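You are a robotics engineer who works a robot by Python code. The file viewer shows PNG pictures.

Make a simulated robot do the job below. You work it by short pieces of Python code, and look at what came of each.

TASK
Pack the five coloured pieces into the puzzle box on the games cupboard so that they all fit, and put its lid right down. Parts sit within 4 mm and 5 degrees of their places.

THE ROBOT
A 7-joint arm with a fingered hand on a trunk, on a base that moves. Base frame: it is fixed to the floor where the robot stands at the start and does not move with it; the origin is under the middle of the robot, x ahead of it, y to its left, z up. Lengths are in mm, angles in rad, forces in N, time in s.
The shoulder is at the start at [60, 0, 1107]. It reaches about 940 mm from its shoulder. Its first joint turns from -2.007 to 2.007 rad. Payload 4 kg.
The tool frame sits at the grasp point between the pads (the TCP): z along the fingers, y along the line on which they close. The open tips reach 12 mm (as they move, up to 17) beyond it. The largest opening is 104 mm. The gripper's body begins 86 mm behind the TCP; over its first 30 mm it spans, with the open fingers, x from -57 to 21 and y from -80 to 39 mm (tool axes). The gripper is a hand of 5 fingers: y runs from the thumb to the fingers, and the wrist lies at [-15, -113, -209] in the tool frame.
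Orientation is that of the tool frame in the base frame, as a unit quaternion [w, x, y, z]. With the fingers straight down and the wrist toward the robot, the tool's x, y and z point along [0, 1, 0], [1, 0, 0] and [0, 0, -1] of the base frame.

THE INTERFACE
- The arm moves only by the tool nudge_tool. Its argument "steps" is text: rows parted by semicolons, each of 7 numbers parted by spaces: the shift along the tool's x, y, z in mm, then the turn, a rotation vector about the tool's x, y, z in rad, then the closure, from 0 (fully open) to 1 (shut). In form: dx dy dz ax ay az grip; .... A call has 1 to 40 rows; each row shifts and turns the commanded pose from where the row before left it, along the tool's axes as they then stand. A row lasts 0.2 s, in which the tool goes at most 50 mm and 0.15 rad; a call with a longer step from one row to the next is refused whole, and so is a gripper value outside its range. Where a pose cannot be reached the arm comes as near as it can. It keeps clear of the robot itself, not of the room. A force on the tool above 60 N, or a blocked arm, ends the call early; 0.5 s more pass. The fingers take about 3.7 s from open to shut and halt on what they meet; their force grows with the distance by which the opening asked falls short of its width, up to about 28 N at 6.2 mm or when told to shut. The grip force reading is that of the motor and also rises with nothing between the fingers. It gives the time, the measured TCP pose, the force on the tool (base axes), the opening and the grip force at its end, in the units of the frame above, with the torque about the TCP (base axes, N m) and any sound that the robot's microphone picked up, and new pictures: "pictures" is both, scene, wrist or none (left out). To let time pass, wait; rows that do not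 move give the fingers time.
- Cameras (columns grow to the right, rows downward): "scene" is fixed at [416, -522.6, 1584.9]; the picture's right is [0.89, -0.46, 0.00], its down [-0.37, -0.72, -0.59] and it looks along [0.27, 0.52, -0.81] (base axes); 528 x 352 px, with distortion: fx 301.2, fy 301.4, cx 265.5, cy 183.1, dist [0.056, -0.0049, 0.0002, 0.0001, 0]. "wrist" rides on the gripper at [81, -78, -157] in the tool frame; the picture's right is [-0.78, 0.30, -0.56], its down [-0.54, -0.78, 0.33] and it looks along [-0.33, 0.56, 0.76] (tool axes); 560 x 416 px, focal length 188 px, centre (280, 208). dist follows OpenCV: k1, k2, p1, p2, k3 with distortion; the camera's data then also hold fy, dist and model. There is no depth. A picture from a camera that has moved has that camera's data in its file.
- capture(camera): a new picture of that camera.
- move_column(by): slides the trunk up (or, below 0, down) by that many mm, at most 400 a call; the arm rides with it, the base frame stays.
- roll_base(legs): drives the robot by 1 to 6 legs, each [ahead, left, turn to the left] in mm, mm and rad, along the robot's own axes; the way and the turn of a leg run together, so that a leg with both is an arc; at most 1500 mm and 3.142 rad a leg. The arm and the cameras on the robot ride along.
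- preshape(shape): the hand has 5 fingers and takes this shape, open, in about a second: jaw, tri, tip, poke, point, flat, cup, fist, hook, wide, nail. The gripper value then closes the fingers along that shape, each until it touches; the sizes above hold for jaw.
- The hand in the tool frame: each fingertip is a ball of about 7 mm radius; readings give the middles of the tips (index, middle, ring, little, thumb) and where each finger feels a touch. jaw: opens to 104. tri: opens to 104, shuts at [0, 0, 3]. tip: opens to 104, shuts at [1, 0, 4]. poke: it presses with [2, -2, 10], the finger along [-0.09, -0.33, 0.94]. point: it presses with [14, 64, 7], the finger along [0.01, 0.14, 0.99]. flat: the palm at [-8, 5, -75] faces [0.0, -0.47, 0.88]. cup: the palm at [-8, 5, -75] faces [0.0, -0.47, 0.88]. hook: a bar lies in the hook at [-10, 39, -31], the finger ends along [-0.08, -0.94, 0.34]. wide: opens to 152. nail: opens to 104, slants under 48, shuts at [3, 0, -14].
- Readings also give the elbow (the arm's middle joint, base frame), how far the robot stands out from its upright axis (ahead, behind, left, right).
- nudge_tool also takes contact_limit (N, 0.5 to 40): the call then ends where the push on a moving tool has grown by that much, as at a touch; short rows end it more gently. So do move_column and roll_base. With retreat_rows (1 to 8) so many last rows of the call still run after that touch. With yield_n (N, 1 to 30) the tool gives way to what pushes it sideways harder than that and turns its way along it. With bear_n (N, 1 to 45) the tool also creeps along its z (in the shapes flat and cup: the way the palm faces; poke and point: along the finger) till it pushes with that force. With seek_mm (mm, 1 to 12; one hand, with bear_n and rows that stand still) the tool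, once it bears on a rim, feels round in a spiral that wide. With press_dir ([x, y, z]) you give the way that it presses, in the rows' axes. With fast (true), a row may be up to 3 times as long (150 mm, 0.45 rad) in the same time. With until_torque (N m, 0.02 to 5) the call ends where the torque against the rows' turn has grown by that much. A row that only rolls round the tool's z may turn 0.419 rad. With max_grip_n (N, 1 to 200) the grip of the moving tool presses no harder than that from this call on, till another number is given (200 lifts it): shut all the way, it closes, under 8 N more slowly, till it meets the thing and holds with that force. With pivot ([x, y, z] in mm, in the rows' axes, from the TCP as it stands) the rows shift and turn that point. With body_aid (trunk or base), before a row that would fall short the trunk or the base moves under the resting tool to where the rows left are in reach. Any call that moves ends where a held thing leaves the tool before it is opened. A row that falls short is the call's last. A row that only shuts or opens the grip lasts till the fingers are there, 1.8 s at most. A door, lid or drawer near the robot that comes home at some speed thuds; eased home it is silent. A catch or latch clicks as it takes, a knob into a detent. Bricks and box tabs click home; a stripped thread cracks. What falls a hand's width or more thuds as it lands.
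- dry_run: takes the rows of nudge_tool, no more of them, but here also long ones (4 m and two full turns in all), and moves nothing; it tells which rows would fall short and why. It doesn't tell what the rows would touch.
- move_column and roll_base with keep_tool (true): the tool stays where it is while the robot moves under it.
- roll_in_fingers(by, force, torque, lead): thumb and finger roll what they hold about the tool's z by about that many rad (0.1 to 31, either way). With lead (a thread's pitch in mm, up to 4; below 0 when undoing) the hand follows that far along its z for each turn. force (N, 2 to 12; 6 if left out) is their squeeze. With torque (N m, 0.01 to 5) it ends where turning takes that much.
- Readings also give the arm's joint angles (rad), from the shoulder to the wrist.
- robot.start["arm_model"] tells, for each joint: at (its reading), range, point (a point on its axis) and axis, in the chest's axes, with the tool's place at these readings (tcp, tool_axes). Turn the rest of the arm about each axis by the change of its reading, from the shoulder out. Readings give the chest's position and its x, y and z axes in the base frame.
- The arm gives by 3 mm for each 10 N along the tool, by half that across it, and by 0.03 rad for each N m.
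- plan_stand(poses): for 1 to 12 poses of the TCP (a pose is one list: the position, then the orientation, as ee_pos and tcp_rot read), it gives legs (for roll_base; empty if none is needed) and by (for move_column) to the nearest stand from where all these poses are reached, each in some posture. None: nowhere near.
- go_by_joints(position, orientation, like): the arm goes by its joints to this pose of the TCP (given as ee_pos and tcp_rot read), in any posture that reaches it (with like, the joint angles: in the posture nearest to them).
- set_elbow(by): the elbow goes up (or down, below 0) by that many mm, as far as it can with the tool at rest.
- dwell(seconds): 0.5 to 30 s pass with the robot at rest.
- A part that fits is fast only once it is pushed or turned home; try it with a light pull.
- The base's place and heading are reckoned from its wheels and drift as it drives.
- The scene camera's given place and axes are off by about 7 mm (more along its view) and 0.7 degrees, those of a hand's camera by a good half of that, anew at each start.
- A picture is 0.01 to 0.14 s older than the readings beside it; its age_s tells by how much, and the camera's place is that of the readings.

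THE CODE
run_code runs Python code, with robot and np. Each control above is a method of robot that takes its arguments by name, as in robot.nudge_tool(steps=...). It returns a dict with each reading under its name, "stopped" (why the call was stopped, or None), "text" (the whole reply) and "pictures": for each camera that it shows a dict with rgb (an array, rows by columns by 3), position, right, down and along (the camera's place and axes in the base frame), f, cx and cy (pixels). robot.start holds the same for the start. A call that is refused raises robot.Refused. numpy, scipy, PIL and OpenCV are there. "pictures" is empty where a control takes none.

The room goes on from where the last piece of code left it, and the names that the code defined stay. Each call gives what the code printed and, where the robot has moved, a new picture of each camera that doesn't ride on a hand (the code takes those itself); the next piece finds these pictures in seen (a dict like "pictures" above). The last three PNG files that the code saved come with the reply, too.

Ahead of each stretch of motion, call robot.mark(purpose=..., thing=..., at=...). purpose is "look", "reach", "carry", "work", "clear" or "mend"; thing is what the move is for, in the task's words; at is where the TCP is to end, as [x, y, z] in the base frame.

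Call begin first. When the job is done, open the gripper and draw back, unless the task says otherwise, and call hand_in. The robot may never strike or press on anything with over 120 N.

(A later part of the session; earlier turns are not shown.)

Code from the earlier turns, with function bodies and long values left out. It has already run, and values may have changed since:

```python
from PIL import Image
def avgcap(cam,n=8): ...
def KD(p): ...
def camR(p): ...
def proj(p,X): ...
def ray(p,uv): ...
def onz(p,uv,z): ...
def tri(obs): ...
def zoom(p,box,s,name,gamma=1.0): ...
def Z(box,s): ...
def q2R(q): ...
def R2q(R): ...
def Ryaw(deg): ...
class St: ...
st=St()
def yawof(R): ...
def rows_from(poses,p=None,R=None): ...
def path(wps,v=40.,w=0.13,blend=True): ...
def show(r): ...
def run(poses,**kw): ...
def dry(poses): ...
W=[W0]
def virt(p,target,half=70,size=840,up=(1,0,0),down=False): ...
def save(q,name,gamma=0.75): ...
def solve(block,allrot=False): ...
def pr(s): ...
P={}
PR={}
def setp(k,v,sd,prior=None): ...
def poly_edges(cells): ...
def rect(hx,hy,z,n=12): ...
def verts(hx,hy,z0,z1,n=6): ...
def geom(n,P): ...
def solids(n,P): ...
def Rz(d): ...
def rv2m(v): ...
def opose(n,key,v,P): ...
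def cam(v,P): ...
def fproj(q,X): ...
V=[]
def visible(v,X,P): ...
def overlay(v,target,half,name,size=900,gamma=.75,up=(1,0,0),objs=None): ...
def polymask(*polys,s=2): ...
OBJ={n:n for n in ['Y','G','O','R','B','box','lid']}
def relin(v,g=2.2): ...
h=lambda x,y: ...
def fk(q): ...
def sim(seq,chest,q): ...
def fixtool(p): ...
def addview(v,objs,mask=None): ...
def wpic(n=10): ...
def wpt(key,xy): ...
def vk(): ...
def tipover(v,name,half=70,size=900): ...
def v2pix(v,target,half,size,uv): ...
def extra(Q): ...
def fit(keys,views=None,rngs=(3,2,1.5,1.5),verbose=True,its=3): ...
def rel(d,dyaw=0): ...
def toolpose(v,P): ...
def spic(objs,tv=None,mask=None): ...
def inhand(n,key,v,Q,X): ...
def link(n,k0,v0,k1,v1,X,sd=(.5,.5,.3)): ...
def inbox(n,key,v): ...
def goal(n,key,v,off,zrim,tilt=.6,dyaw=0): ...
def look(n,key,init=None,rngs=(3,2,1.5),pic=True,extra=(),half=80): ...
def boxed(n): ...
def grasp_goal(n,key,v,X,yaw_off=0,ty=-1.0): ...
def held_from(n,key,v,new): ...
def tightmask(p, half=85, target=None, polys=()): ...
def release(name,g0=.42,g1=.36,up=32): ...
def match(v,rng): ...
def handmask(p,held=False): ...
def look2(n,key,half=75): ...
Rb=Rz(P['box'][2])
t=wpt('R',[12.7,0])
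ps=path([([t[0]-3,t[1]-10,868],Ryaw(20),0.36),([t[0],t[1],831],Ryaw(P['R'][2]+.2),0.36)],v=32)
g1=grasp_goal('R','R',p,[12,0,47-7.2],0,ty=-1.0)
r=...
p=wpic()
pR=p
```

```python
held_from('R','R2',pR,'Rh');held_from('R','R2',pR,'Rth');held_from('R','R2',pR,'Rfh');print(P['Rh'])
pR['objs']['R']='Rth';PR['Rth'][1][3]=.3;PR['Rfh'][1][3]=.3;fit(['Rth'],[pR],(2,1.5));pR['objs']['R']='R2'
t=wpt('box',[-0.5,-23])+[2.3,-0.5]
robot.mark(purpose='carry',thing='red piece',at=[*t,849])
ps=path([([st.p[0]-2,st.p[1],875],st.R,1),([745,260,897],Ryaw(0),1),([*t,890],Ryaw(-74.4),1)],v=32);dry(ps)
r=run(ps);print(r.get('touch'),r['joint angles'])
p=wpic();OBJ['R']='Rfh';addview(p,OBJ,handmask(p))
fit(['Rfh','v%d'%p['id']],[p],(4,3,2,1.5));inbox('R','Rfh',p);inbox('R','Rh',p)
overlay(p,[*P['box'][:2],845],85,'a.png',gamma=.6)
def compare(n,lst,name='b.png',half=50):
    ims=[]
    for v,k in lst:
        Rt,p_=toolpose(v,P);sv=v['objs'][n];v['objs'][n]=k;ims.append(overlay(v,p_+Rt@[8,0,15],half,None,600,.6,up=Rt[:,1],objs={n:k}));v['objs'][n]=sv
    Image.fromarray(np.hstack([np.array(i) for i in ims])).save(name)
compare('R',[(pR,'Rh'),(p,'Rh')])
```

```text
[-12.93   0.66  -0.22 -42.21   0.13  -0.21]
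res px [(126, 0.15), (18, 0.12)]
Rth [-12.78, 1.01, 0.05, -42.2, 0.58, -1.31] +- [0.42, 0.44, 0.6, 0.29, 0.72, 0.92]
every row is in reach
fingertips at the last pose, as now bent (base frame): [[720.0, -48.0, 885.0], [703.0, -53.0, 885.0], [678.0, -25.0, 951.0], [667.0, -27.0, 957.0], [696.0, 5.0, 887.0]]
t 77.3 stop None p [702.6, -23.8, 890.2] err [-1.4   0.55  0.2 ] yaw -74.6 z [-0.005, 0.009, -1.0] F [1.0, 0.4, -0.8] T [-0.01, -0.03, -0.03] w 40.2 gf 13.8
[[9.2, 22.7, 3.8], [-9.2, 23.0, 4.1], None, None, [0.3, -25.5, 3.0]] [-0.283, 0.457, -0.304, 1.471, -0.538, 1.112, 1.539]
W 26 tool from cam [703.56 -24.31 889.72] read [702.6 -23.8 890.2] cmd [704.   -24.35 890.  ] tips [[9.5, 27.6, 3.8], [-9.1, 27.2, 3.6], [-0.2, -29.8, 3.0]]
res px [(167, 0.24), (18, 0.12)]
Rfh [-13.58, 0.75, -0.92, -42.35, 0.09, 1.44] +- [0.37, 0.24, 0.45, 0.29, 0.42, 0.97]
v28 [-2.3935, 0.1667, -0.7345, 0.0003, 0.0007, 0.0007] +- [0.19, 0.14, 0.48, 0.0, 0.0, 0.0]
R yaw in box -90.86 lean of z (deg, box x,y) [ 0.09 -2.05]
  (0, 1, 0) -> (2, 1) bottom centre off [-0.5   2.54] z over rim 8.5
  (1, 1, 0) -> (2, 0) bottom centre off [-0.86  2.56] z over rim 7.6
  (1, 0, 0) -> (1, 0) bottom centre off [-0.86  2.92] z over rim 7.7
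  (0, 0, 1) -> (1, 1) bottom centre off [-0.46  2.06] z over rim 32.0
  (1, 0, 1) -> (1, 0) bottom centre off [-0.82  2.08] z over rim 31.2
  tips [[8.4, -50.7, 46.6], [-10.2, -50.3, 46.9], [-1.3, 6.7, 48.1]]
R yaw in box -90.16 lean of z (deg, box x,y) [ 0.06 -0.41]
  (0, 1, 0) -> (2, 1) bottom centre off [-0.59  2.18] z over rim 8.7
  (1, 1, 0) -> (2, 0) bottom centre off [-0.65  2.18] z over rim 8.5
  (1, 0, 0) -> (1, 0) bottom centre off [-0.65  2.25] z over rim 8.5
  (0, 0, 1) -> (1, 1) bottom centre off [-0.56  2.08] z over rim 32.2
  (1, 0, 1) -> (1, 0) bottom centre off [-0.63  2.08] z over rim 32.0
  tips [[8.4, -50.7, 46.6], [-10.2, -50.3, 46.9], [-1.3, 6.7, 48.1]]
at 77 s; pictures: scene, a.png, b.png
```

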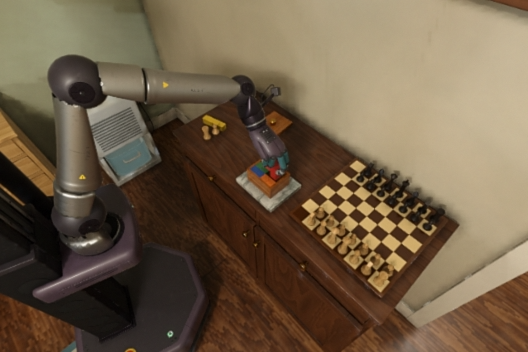

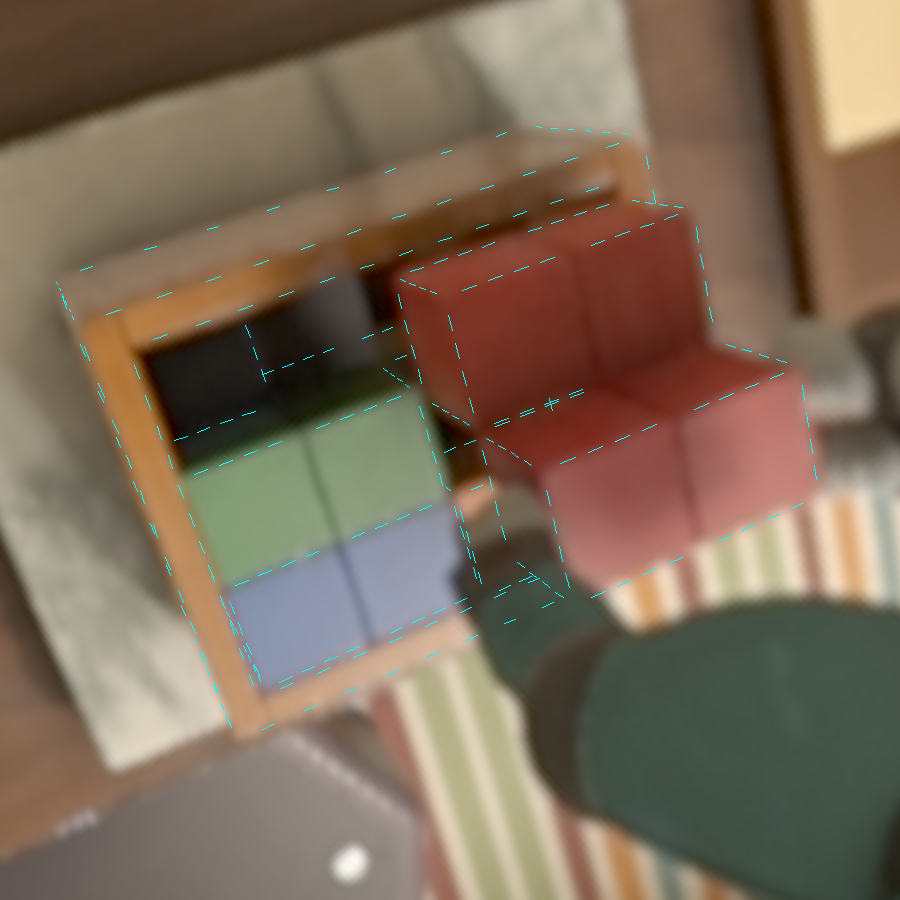

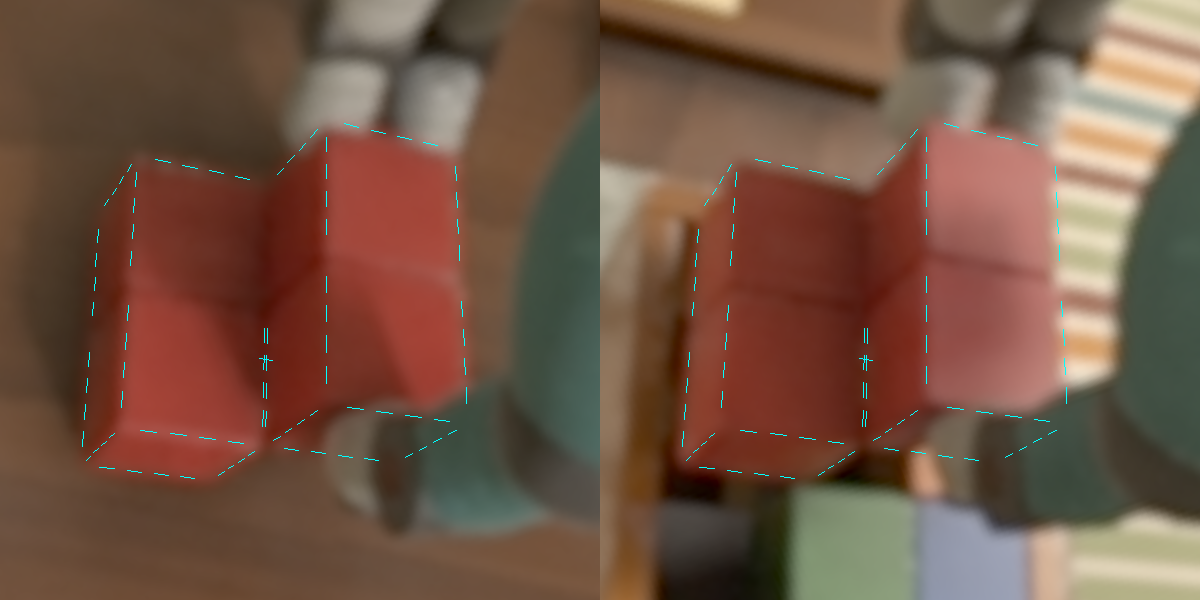

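```python
OBJ['R']='Rh';p['objs']['R']='Rh';P['Rh'][0]=-13.2
g1=goal('R','Rh',p,(-0.1,1.0),2.2,tilt=.7)
r=run(path([(*g1,1)],v=4),contact_limit=3)
p=look2('R','Rh')
```

```text
t 78.5 stop None p [705.1, -25.7, 881.6] err [ 0.28 -0.24 -2.01] yaw -74.5 z [-0.001, 0.006, -1.0] F [0.0, -0.3, -1.0] T [0.02, -0.04, 0.02] w 40.2 gf 13.9
W 27 tool from cam [705.41 -26.01 882.54] read [705.1 -25.7 881.6] cmd [704.82 -25.46 883.61] tips [[9.5, 27.6, 3.8], [-9.1, 27.2, 3.6], [-0.2, -29.8, 3.0]]
res px [(118, 0.33), (18, 0.12)]
v29 [-2.8072, 0.7965, -0.9009, 0.0004, 0.0012, 0.001] +- [0.19, 0.13, 0.48, 0.0, 0.0, 0.0]
R yaw in box -90.08 lean of z (deg, box x,y) [-0.11 -0.13]
  (0, 1, 0) -> (2, 1) bottom centre off [0.63 0.86] z over rim 1.3
  (1, 1, 0) -> (2, 0) bottom centre off [0.59 0.87] z over rim 1.3
  (1, 0, 0) -> (1, 0) bottom centre off [0.59 0.9 ] z over rim 1.2
  (0, 0, 1) -> (1, 1) bottom centre off [0.58 0.85] z over rim 24.8
  (1, 0, 1) -> (1, 0) bottom centre off [0.55 0.85] z over rim 24.7
  tips [[9.6, -52.1, 39.4], [-9.0, -51.8, 39.6], [-0.3, 5.3, 40.6]]
at 79 s; pictures: scene, a.png
```

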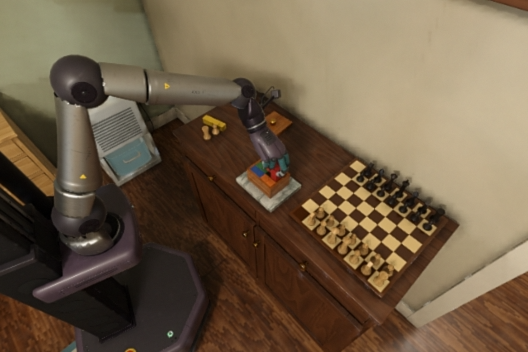

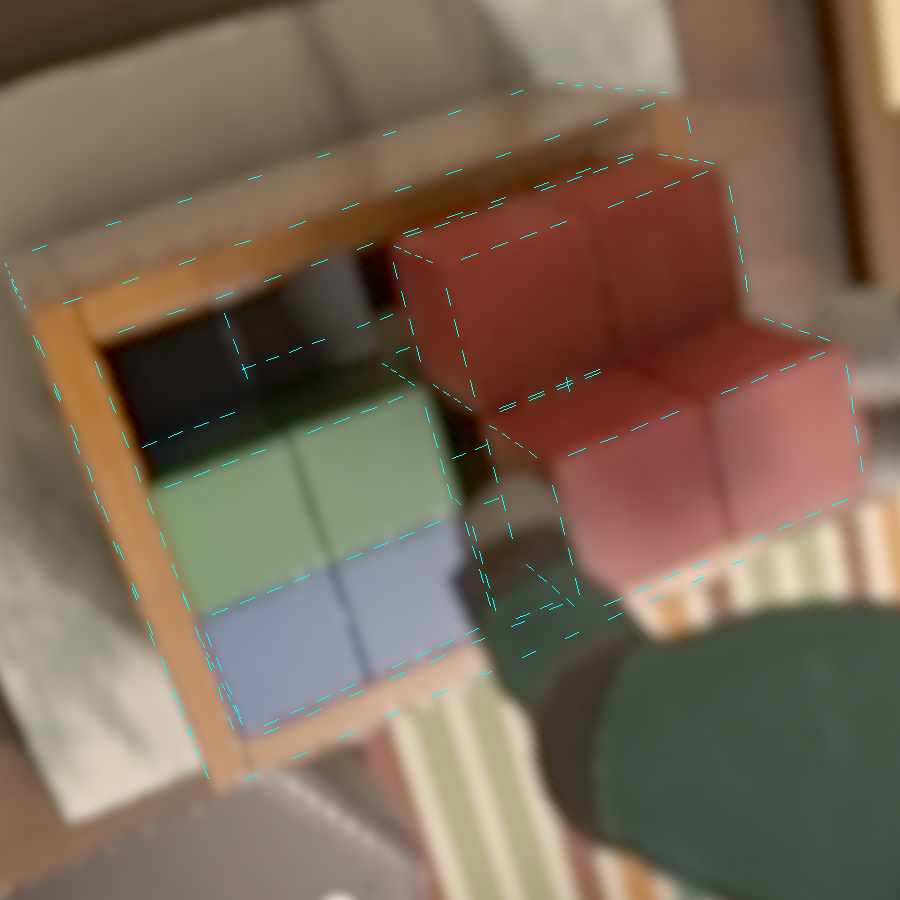

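```python
gs=[goal('R','Rh',p,o,z,tilt=0) for o,z in(((0.0,0.9),1.2),((0.0,0.9),-6),((-0.2,-0.4),-19),((-0.2,-0.4),-30.5))]
ps=[(*gs[0],1)]
sv=(st.p,st.R);st.p,st.R=gs[0];ps+=path([(*g,1) for g in gs[1:]],v=3.5);st.p,st.R=sv;ps+=[ps[-1]]*2
r=run(ps,contact_limit=4);print(r.get('mean force'))
p=look2('R','Rh')
```

```text
t 81.5 stop None p [704.2, -26.0, 851.0] err [-0.19  0.9  -0.85] yaw -74.1 z [-0.001, 0.004, -1.0] F [1.4, -0.5, -0.7] T [0.01, 0.03, 0.01] w 40.2 gf 14.3
[0.92, -0.3, 0.17]
W 28 tool from cam [703.48 -26.75 851.03] read [704.2 -26.  851. ] cmd [704.39 -26.9  851.85] tips [[9.5, 27.6, 3.8], [-9.1, 27.2, 3.6], [-0.2, -29.8, 3.0]]
res px [(118, 0.3), (18, 0.12)]
v30 [-2.1404, 0.1794, -0.7876, -0.0005, -0.0002, -0.0004] +- [0.13, 0.09, 0.32, 0.0, 0.0, 0.0]
R yaw in box -89.79 lean of z (deg, box x,y) [-0.18  0.01]
  (0, 1, 0) -> (2, 1) bottom centre off [-0.97 -0.08] z over rim -30.1
  (1, 1, 0) -> (2, 0) bottom centre off [-0.89 -0.08] z over rim -30.1
  (1, 0, 0) -> (1, 0) bottom centre off [-0.88 -0.17] z over rim -30.1
  (0, 0, 1) -> (1, 1) bottom centre off [-1.05 -0.17] z over rim -6.6
  (1, 0, 1) -> (1, 0) bottom centre off [-0.96 -0.17] z over rim -6.6
  tips [[8.1, -53.0, 8.1], [-10.5, -52.8, 8.3], [-2.0, 4.3, 9.1]]
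at 82 s; pictures: scene, a.png
```

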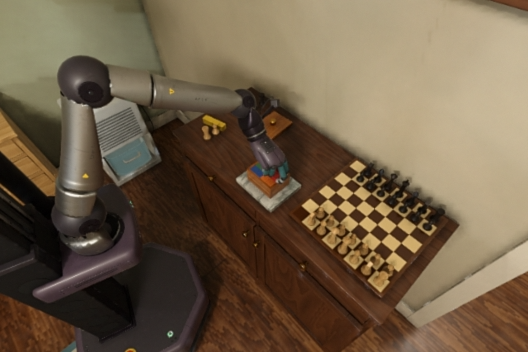

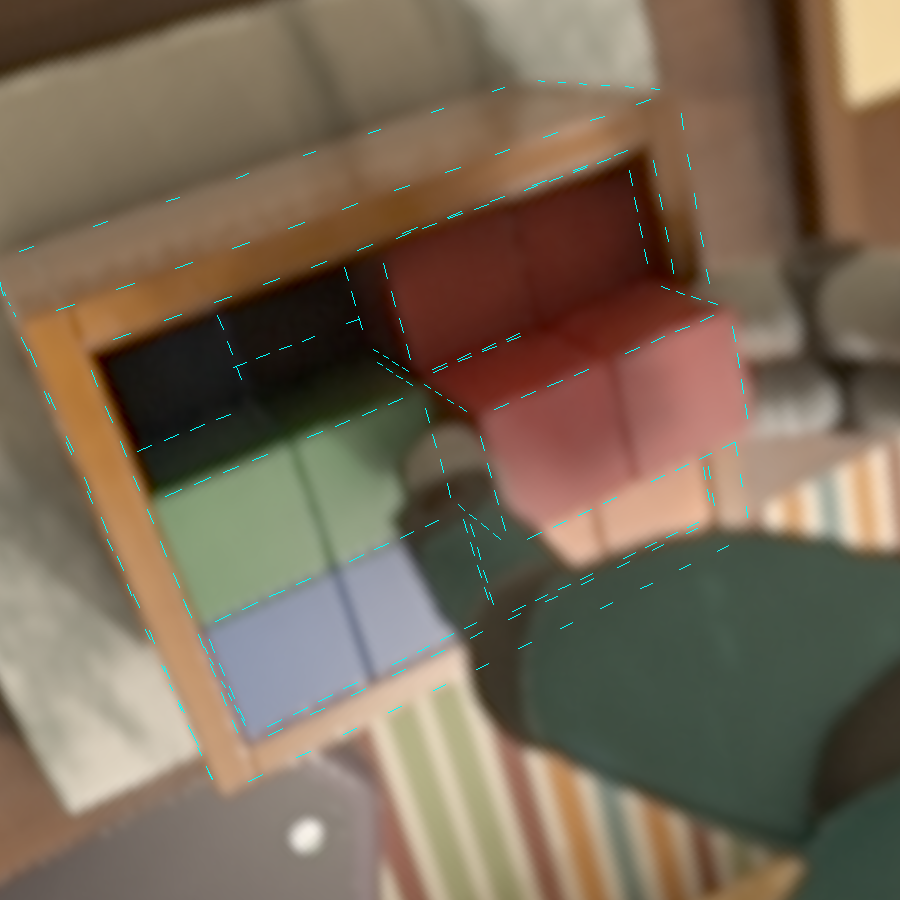

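```python
release('red piece',g1=.42)
p=look('R',boxed('R'),extra=['Gb']);inbox('G','Gb',p);overlay(p,[*P['box'][:2],835],75,'a.png',gamma=.6);
c0=cam(V[0],P)
hd=tri([(cam(W[1],P),h(260,514)),(cam(W[3],P),h(328,419)),(cam(W[4],P),h(93,290)),(cam(W[24],P),h(401,808))]);print('white pawn head',hd)
print('in yellow frame',Rz(P['Y'][2]).T@(hd[0]-np.r_[wpt('Y',[36,0]),P['zt'][0]]),P['Y'])
```

```text
t 83.4 stop None p [705.3, -26.1, 881.7] err [ 0.91  0.8  -2.15] yaw -74.1 z [-0.001, 0.004, -1.0] F [0.0, 0.2, 0.0] T [-0.05, -0.03, 0.03] w 61.4 gf 0.0
[]
W 29 tool from cam [703.08 -26.39 882.71] read [705.3 -26.1 881.7] cmd [704.39 -26.9  883.85] tips [[8.3, 37.1, 3.6], [-9.0, 38.0, 3.7], [0.0, -39.8, 3.1]]
res px [(190, 0.23), (18, 0.12)]
Rb [698.82, -12.43, -77.04, 790.58] +- [0.29, 0.57, 0.79, 0.49]
v31 [-1.9203, 0.1101, -0.583, 0.0, 0.0009, 0.0004] +- [0.15, 0.14, 0.3, 0.0, 0.0, 0.0]
Gb [698.86, -14.02, 105.99, 790.73] +- [0.48, 0.33, 0.7, 0.49]
R yaw in box -92.47 lean of z (deg, box x,y) [0. 0.]
  (0, 1, 0) -> (2, 1) bottom centre off [-0.26 -0.25] z over rim -47.7
  (1, 1, 0) -> (2, 0) bottom centre off [-1.29 -0.23] z over rim -47.7
  (1, 0, 0) -> (1, 0) bottom centre off [-1.27  0.81] z over rim -47.7
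  (0, 0, 1) -> (1, 1) bottom centre off [-0.24  0.78] z over rim -24.1
  (1, 0, 1) -> (1, 0) bottom centre off [-1.27  0.81] z over rim -24.1
  tips [[6.9, -62.2, 40.2], [-10.4, -63.3, 40.1], [-1.9, 14.6, 40.9]]
G yaw in box 90.56 lean of z (deg, box x,y) [0. 0.]
  (0, 0, 0) -> (1, 1) bottom centre off [-0.63 -0.76] z over rim -47.5
  (1, 0, 0) -> (1, 2) bottom centre off [-0.86 -0.76] z over rim -47.5
  (1, 0, 1) -> (1, 2) bottom centre off [-0.86 -0.76] z over rim -24.0
  (2, 0, 1) -> (1, 3) bottom centre off [-1.09 -0.76] z over rim -24.0
  tips [[6.9, -62.2, 40.2], [-10.4, -63.3, 40.1], [-1.9, 14.6, 40.9]]
white pawn head (array([629.97, 304.25, 813.65]), [array([2.3, 0.1]), array([-1.2,  0.5]), array([-3. , -1.1]), array([ 0.4, -1.4])])
in yellow frame [ 36.25 -39.72  49.16] [627.92 386.67 -59.77]
at 83 s; pictures: scene, a.png
```

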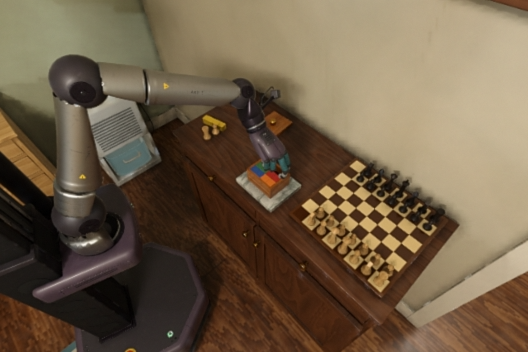

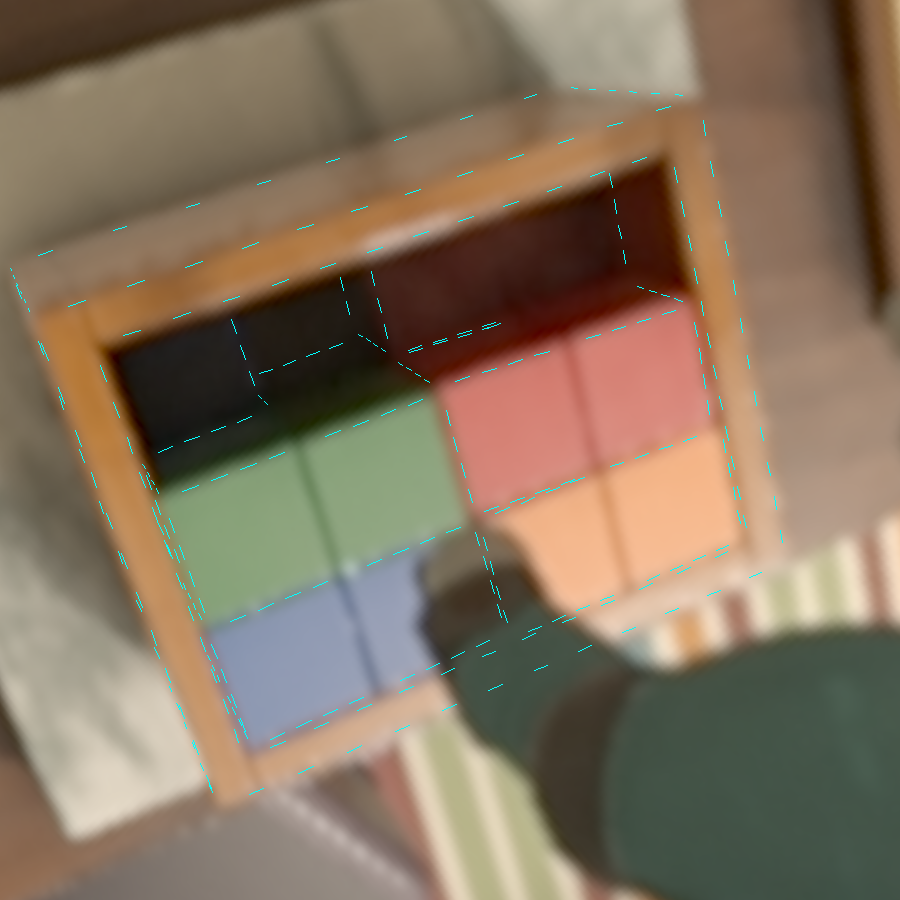

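```python
t=wpt('Y',[36,0.5])
robot.mark(purpose='reach',thing='yellow piece',at=[*t,786])
ps=path([([t[0]+3,t[1]-6,866],Ryaw(29),0.55),([t[0],t[1],835],Ryaw(30.3),0.56),([t[0],t[1],808],Ryaw(30.3),0.56)],v=32);dry(ps)
r=run(ps)
p=wpic();addview(p,OBJ,handmask(p));old=P['Y'].copy()
fit(['Y','v%d'%p['id']],[p],(3,2,1.5));print(old)
tipover(p,'a.png');zoom(p,(0,0,560,416),2,'b.png',0.8)
```

```text
every row is in reach
fingertips at the last pose, as now bent (base frame): [[675.0, 384.0, 806.0], [684.0, 368.0, 806.0], [653.0, 331.0, 866.0], [658.0, 321.0, 872.0], [613.0, 337.0, 807.0]]
t 87.4 stop None p [645.9, 358.4, 810.0] err [-0.57  2.58  2.  ] yaw 30.2 z [-0.002, 0.008, -1.0] F [0.0, 0.3, 0.1] T [0.01, -0.01, 0.03] w 46.3 gf 0.1
W 30 tool from cam [645.22 358.47 808.96] read [645.9 358.4 810. ] cmd [646.47 355.82 808.  ] tips [[9.4, 30.3, 4.1], [-7.9, 29.7, 4.1], [0.9, -30.8, 3.5]]
res px [(47, 0.11), (18, 0.12)]
Y [627.42, 387.26, -59.77] +- [0.68, 0.72, 0.3]
v32 [0.6418, 0.3247, 0.0227, -0.0004, 0.0002, 0.0014] +- [0.61, 0.7, 0.55, 0.0, 0.0, 0.0]
[627.92 386.67 -59.77]
at 87 s; pictures: scene, a.png, b.png
```

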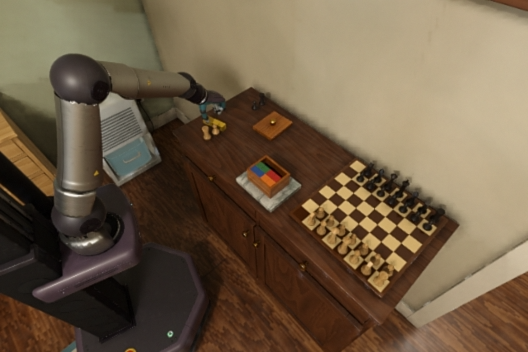

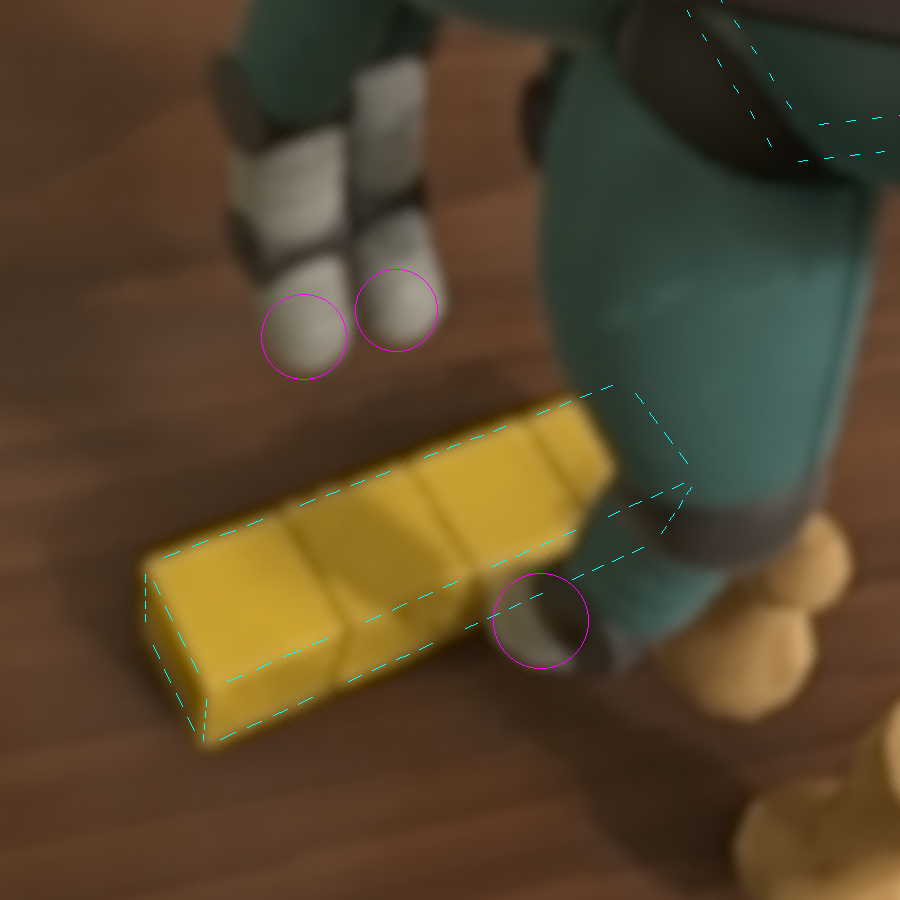

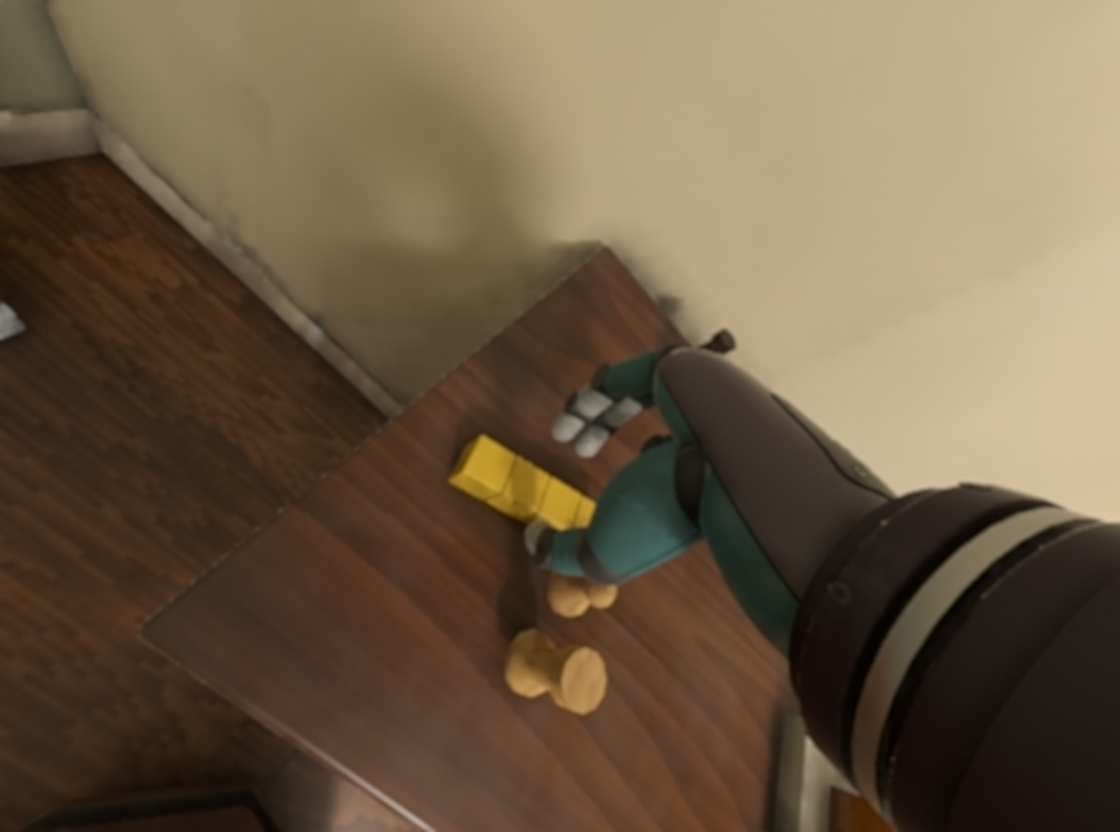

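```python
g1=grasp_goal('Y','Y',p,[36,0,23.5-5.2],90,ty=-0.8)
r=run(path([(g1[0]+[0,0,12],g1[1],0.6),(*g1,0.65)],v=8),contact_limit=4)
if not r['stopped']:
    r=run([(st.p,st.R,1.0)],max_grip_n=14);print(r.get('touch'))
p=wpic();OBJ['Y']='Y2';setp('Y2',P['Y'],np.array([2,2,3.]));addview(p,OBJ,handmask(p));pY=p
fit(['Y2','v%d'%p['id']],[p],(3,2,1.5));print(inhand('Y','Y2',p,P,np.array([36,0,23.5])))
tipover(p,'a.png')
```

```text
grasp shift [  0.38  -2.24 -22.19] [-0.53 -0.14  0.03]
t 88.9 stop None p [646.5, 354.9, 788.5] err [-0.35  1.32  2.69] yaw 30.2 z [0.001, -0.005, -1.0] F [0.2, 0.1, -0.5] T [0.03, 0.01, -0.01] w 35.9 gf 0.1
t 90.5 stop None p [646.1, 354.5, 788.1] err [-0.75  0.92  2.29] yaw 30.2 z [0.001, -0.005, -1.0] F [-0.1, 0.5, 0.5] T [0.02, -0.01, 0.05] w 17.2 gf 14.5
[[8.9, 12.1, 3.9], [-9.7, 11.1, 3.4], None, None, [0.5, -13.0, 2.9]]
W 31 tool from cam [645.49 355.59 787.87] read [646.1 354.5 788.1] cmd [646.85 353.58 785.81] tips [[8.6, 15.2, 3.8], [-9.2, 15.8, 4.1], [1.2, -18.0, 3.3]]
res px [(35, 0.15), (18, 0.12)]
Y2 [626.75, 386.91, -60.52] +- [0.77, 0.72, 0.4]
v33 [0.0692, 0.194, -0.1334, 0.0003, 0.0004, -0.0] +- [0.74, 0.7, 0.51, 0.0, 0.0, 0.0]
[ 0.37 -1.05 -0.26]
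at 91 s; pictures: scene, a.png
```

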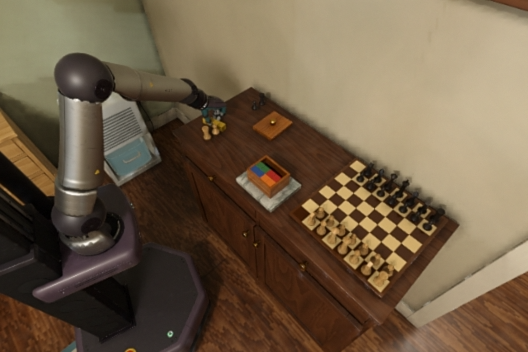

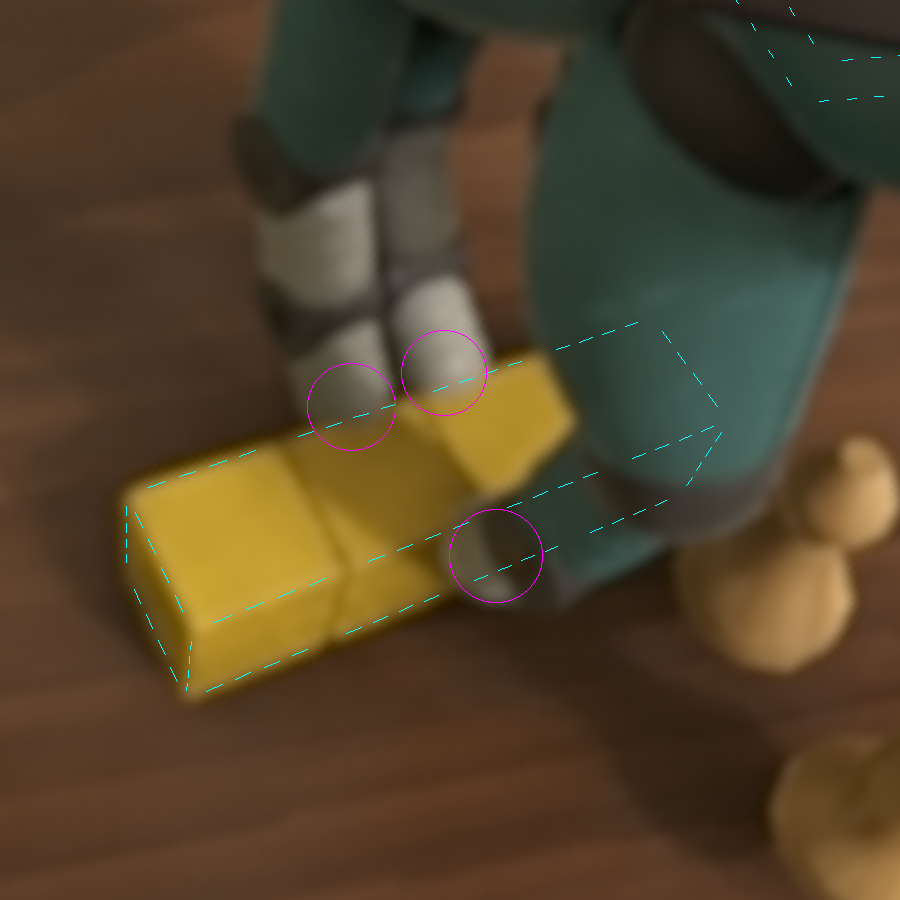

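```python
held_from('Y','Y2',pY,'Yh');held_from('Y','Y2',pY,'Yfh');PR['Yfh'][1][3]=.3;print(P['Yh'])
t=wpt('box',[24.8,-0.4])
robot.mark(purpose='carry',thing='yellow piece',at=[*t,850])
ps=[(st.p+[0,0,6],st.R,1)];sv=st.p.copy();st.p=ps[0][0]
ps+=path([([st.p[0]+2,st.p[1]+1,868],st.R,1),([665,270,880],Ryaw(27),1),([*t,871],Ryaw(16.2),1)],v=30);st.p=sv;dry(ps)
r=run(ps);print(r.get('touch'),r['joint angles'])
p=wpic();OBJ['Y']='Yfh';addview(p,OBJ,handmask(p))
fit(['Yfh','v%d'%p['id']],[p],(4,3,2,1.5));inbox('Y','Yfh',p);inbox('Y','Yh',p)
overlay(p,[*P['box'][:2],845],85,'a.png',gamma=.6)
compare('Y',[(pY,'Yh'),(p,'Yh')],half=60)
```

```text
[ -0.63  36.42 -90.63 -23.16   0.13  -0.05]
every row is in reach
fingertips at the last pose, as now bent (base frame): [[732.0, 18.0, 866.0], [737.0, 0.0, 866.0], [720.0, -22.0, 932.0], [723.0, -32.0, 937.0], [702.0, 1.0, 867.0]]
t 94.6 stop None p [720.9, 5.7, 870.1] err [ 0.82  1.03 -0.9 ] yaw 16.4 z [-0.008, 0.006, -1.0] F [0.1, 0.4, 0.1] T [-0.05, -0.01, 0.03] w 17.5 gf 14.4
[[8.8, 10.4, 3.8], [-9.2, 10.1, 4.6], None, None, [1.4, -13.3, 2.8]] [0.679, 0.435, 0.618, 1.632, 0.072, 0.553, -0.511]
W 32 tool from cam [719.94   6.01 870.34] read [720.9   5.7 870.1] cmd [720.08   4.67 871.  ] tips [[8.6, 15.2, 3.8], [-9.2, 15.8, 4.1], [1.2, -18.0, 3.3]]
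res px [(234, 0.19), (18, 0.12)]
Yfh [-0.18, 36.63, -91.12, -23.12, 1.25, -0.64] +- [0.28, 0.34, 0.57, 0.3, 0.86, 0.8]
v34 [-1.4164, -1.7131, -0.3223, -0.0005, -0.0001, -0.0019] +- [0.11, 0.15, 0.32, 0.0, 0.0, 0.0]
Y yaw in box -90.27 lean of z (deg, box x,y) [-0.32 -1.7 ]
  (0, 0, 0) -> (2, 3) bottom centre off [-1.65  0.42] z over rim 9.0
  (1, 0, 0) -> (2, 2) bottom centre off [-1.76  0.43] z over rim 8.2
  (2, 0, 0) -> (2, 1) bottom centre off [-1.88  0.44] z over rim 7.5
  (3, 0, 0) -> (2, 0) bottom centre off [-1.99  0.45] z over rim 6.8
  tips [[38.3, 8.5, 28.0], [39.1, -9.3, 27.5], [5.2, 0.6, 28.6]]
Y yaw in box -89.79 lean of z (deg, box x,y) [ 0.24 -0.58]
  (0, 0, 0) -> (2, 3) bottom centre off [-2.1  0.2] z over rim 8.9
  (1, 0, 0) -> (2, 2) bottom centre off [-2.01  0.2 ] z over rim 8.7
  (2, 0, 0) -> (2, 1) bottom centre off [-1.93  0.21] z over rim 8.4
  (3, 0, 0) -> (2, 0) bottom centre off [-1.84  0.21] z over rim 8.2
  tips [[38.3, 8.5, 28.0], [39.1, -9.3, 27.5], [5.2, 0.6, 28.6]]
at 95 s; pictures: scene, a.png, b.png
```

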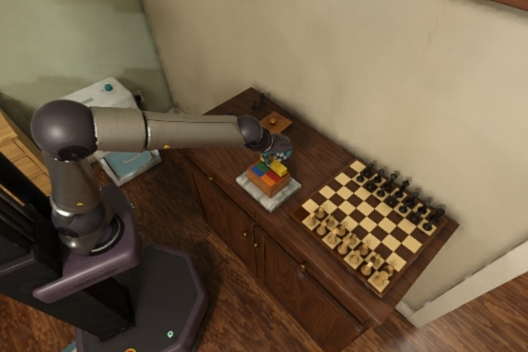

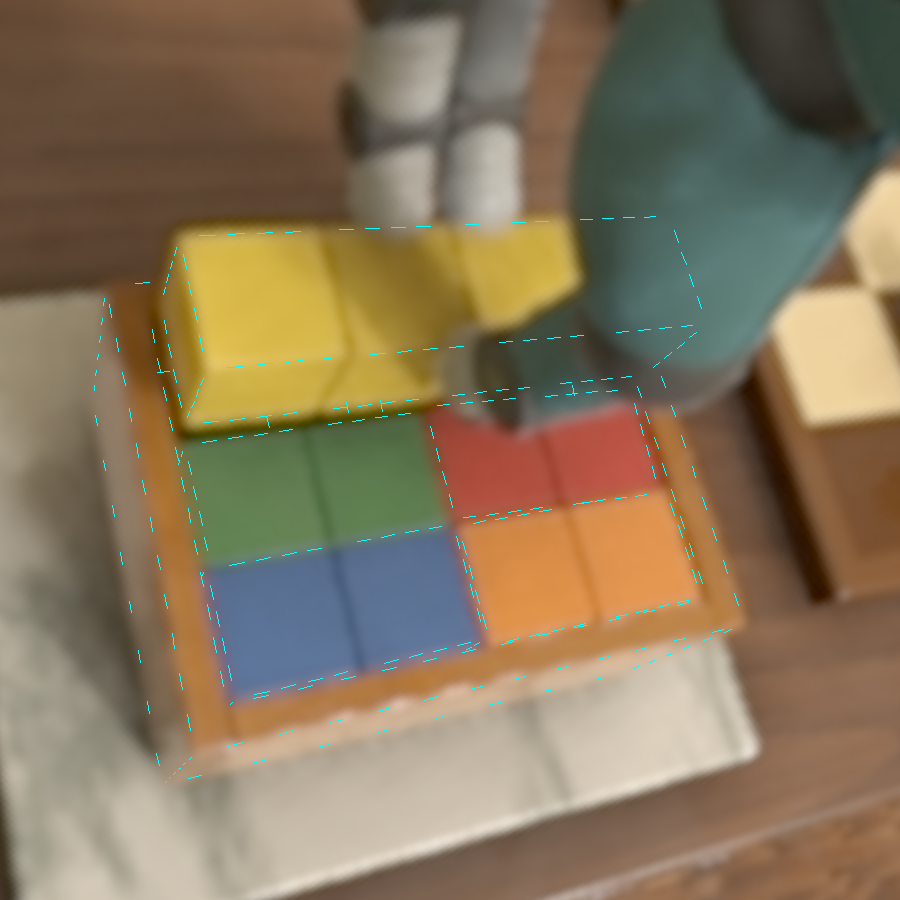

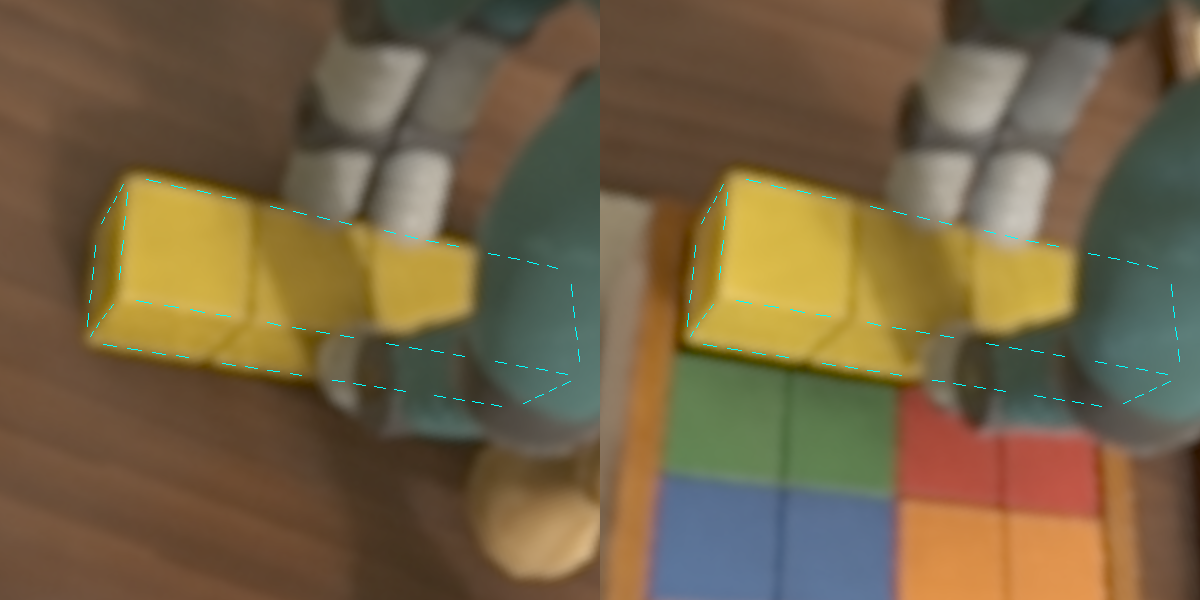

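```python
OBJ['Y']='Yh';p['objs']['Y']='Yh';p['skip']=('Y',)
fit(['Gb','Rb','Ob','Bb','v%d'%p['id']],[p],(2,1.5),False)
for n in 'GR': inbox(n,n+'b',p)
P['Yh']=0.7*P['Yh']+0.3*P['Yfh'];inbox('Y','Yh',p)
g1=goal('Y','Yh',p,(0.0,0.0),2.5,tilt=.7)
r=run(path([(*g1,1)],v=4),contact_limit=3)
p=look2('Y','Yh')
s=spic({'Y':'Yh','box':'box','G':'Gb','R':'Rb'},p);V.pop();overlay(s,[*P['box'][:2],845],85,'b.png');
```

```text
G yaw in box 89.98 lean of z (deg, box x,y) [0. 0.]
  (0, 0, 0) -> (1, 1) bottom centre off [-1.15 -0.6 ] z over rim -47.6
  (1, 0, 0) -> (1, 2) bottom centre off [-1.14 -0.6 ] z over rim -47.6
  (1, 0, 1) -> (1, 2) bottom centre off [-1.14 -0.6 ] z over rim -24.1
  (2, 0, 1) -> (1, 3) bottom centre off [-1.14 -0.6 ] z over rim -24.1
  tips [[38.2, 8.4, 27.8], [39.0, -9.4, 27.3], [5.1, 0.5, 28.4]]
R yaw in box -90.14 lean of z (deg, box x,y) [0. 0.]
  (0, 1, 0) -> (2, 1) bottom centre off [-1.63 -0.39] z over rim -47.7
  (1, 1, 0) -> (2, 0) bottom centre off [-1.69 -0.39] z over rim -47.7
  (1, 0, 0) -> (1, 0) bottom centre off [-1.69 -0.34] z over rim -47.7
  (0, 0, 1) -> (1, 1) bottom centre off [-1.63 -0.34] z over rim -24.2
  (1, 0, 1) -> (1, 0) bottom centre off [-1.69 -0.34] z over rim -24.2
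  tips [[38.2, 8.4, 27.8], [39.0, -9.4, 27.3], [5.1, 0.5, 28.4]]
Y yaw in box -89.94 lean of z (deg, box x,y) [ 0.04 -0.95]
  (0, 0, 0) -> (2, 3) bottom centre off [-2.06  0.2 ] z over rim 8.7
  (1, 0, 0) -> (2, 2) bottom centre off [-2.03  0.2 ] z over rim 8.3
  (2, 0, 0) -> (2, 1) bottom centre off [-2.01  0.2 ] z over rim 7.9
  (3, 0, 0) -> (2, 0) bottom centre off [-1.98  0.21] z over rim 7.5
  tips [[38.2, 8.4, 27.8], [39.0, -9.4, 27.3], [5.1, 0.5, 28.4]]
t 95.7 stop None p [722.1, 6.2, 864.9] err [ 0.11  0.93 -0.46] yaw 16.2 z [-0.002, 0.001, -1.0] F [1.1, -0.4, -0.9] T [0.01, 0.0, 0.0] w 17.9 gf 13.7
W 33 tool from cam [720.73   7.24 864.62] read [722.1   6.2 864.9] cmd [721.99   5.27 865.36] tips [[8.6, 15.2, 3.8], [-9.2, 15.8, 4.1], [-0.7, -18.2, 3.3]]
res px [(201, 0.17), (18, 0.12)]
v35 [-0.6437, -2.3013, -0.1441, -0.0011, 0.0014, -0.0015] +- [0.1, 0.13, 0.28, 0.0, 0.0, 0.0]
Y yaw in box -90.02 lean of z (deg, box x,y) [-0.21 -0.5 ]
  (0, 0, 0) -> (2, 3) bottom centre off [-0.12  0.31] z over rim 3.1
  (1, 0, 0) -> (2, 2) bottom centre off [-0.13  0.31] z over rim 2.9
  (2, 0, 0) -> (2, 1) bottom centre off [-0.14  0.31] z over rim 2.7
  (3, 0, 0) -> (2, 0) bottom centre off [-0.15  0.31] z over rim 2.5
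  tips [[40.0, 8.7, 22.4], [40.8, -9.1, 22.1], [6.7, -1.1, 22.9]]
at 96 s; pictures: scene, a.png, b.png
```

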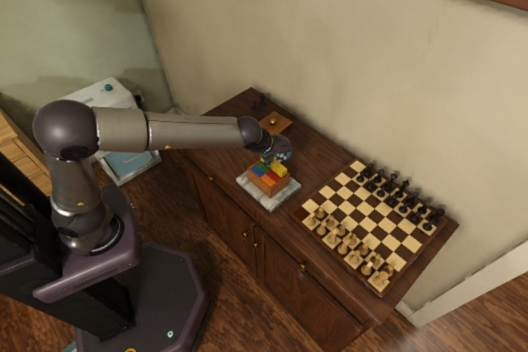

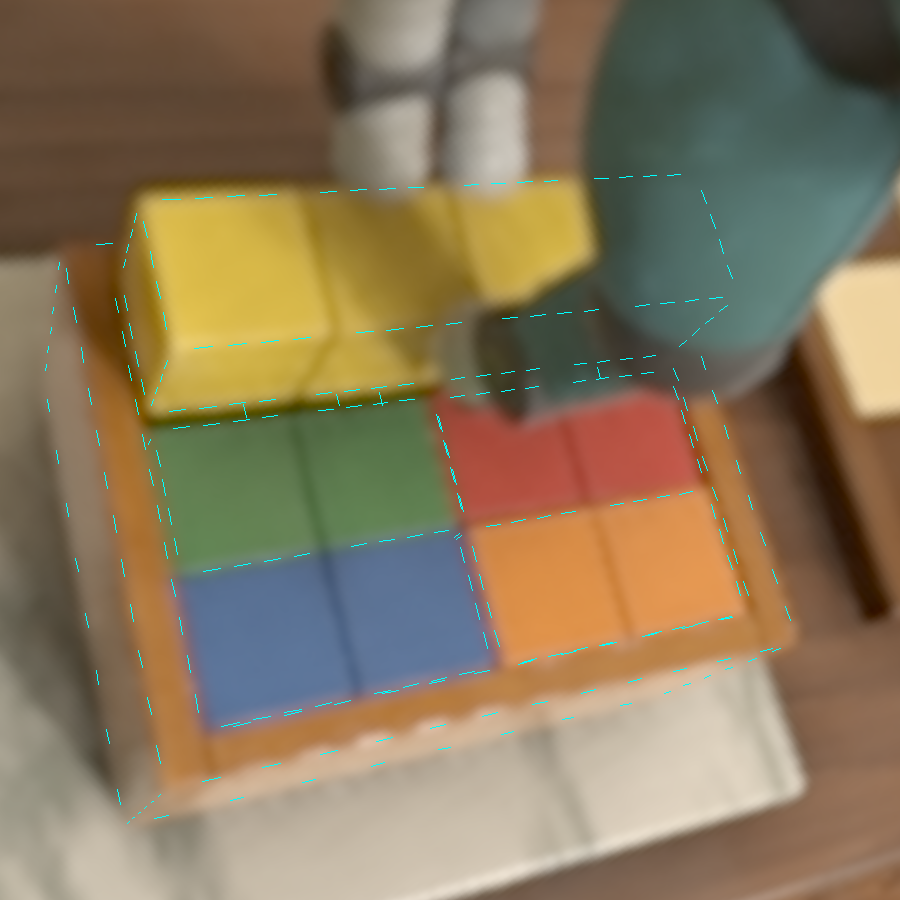

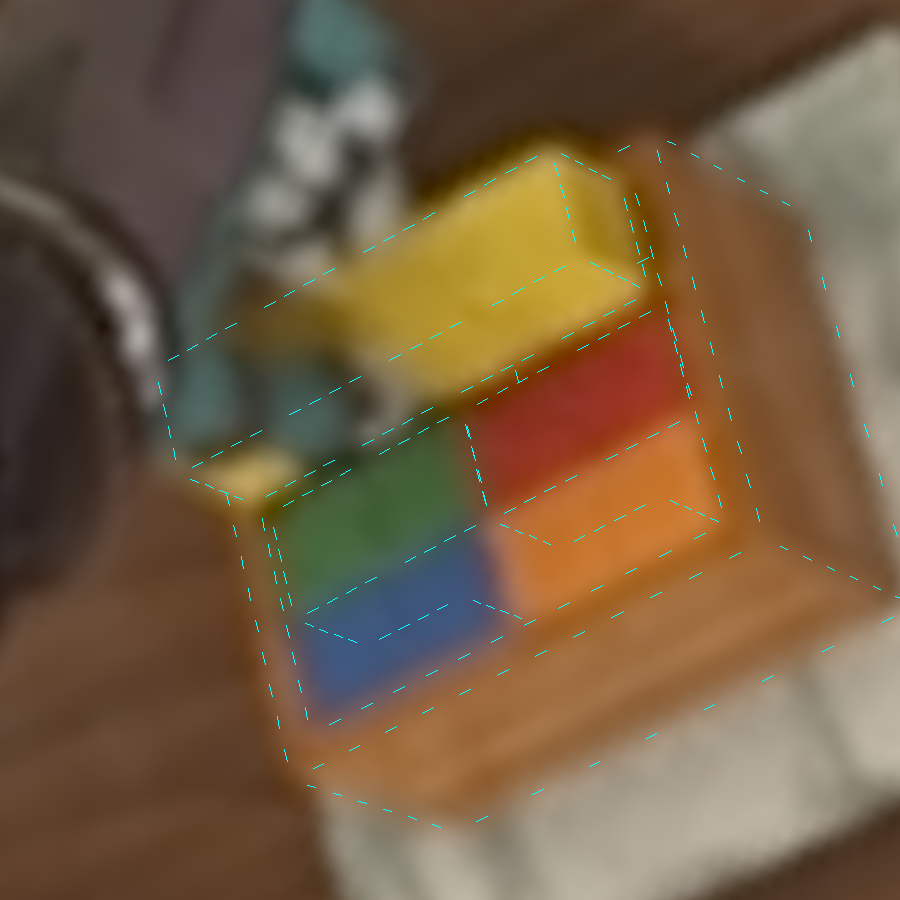

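```python
gs=[goal('Y','Yh',p,o,z,tilt=0) for o,z in(((-0.3,0.05),1.5),((-0.3,0.05),-10.5))]
ps=path([(*g,1) for g in gs],v=2.2);ps+=[ps[-1]]*2
r=run(ps,contact_limit=2.5);print(r.get('mean force'))
p=look2('Y','Yh')
```

```text
t 97.9 stop None p [721.9, 6.5, 850.9] err [ 0.    1.52 -1.16] yaw 16.2 z [-0.002, 0.001, -1.0] F [0.7, -0.5, -0.6] T [-0.02, 0.05, 0.02] w 17.9 gf 14.0
[-0.16, 0.29, -0.56]
W 34 tool from cam [721.17   5.   849.98] read [721.9   6.5 850.9] cmd [721.9    4.98 852.06] tips [[8.6, 15.2, 3.8], [-9.2, 15.8, 4.1], [-0.7, -18.2, 3.3]]
res px [(192, 0.17), (18, 0.12)]
v36 [-0.8924, 0.0976, -0.1418, 0.0012, -0.0002, -0.0005] +- [0.09, 0.12, 0.25, 0.0, 0.0, 0.0]
Y yaw in box -89.99 lean of z (deg, box x,y) [-0.2  -0.57]
  (0, 0, 0) -> (2, 3) bottom centre off [0.09 0.44] z over rim -11.5
  (1, 0, 0) -> (2, 2) bottom centre off [0.09 0.44] z over rim -11.7
  (2, 0, 0) -> (2, 1) bottom centre off [0.09 0.44] z over rim -12.0
  (3, 0, 0) -> (2, 0) bottom centre off [0.09 0.44] z over rim -12.2
  tips [[40.2, 8.8, 7.8], [41.0, -9.0, 7.5], [6.9, -1.0, 8.3]]
at 98 s; pictures: scene, a.png
```

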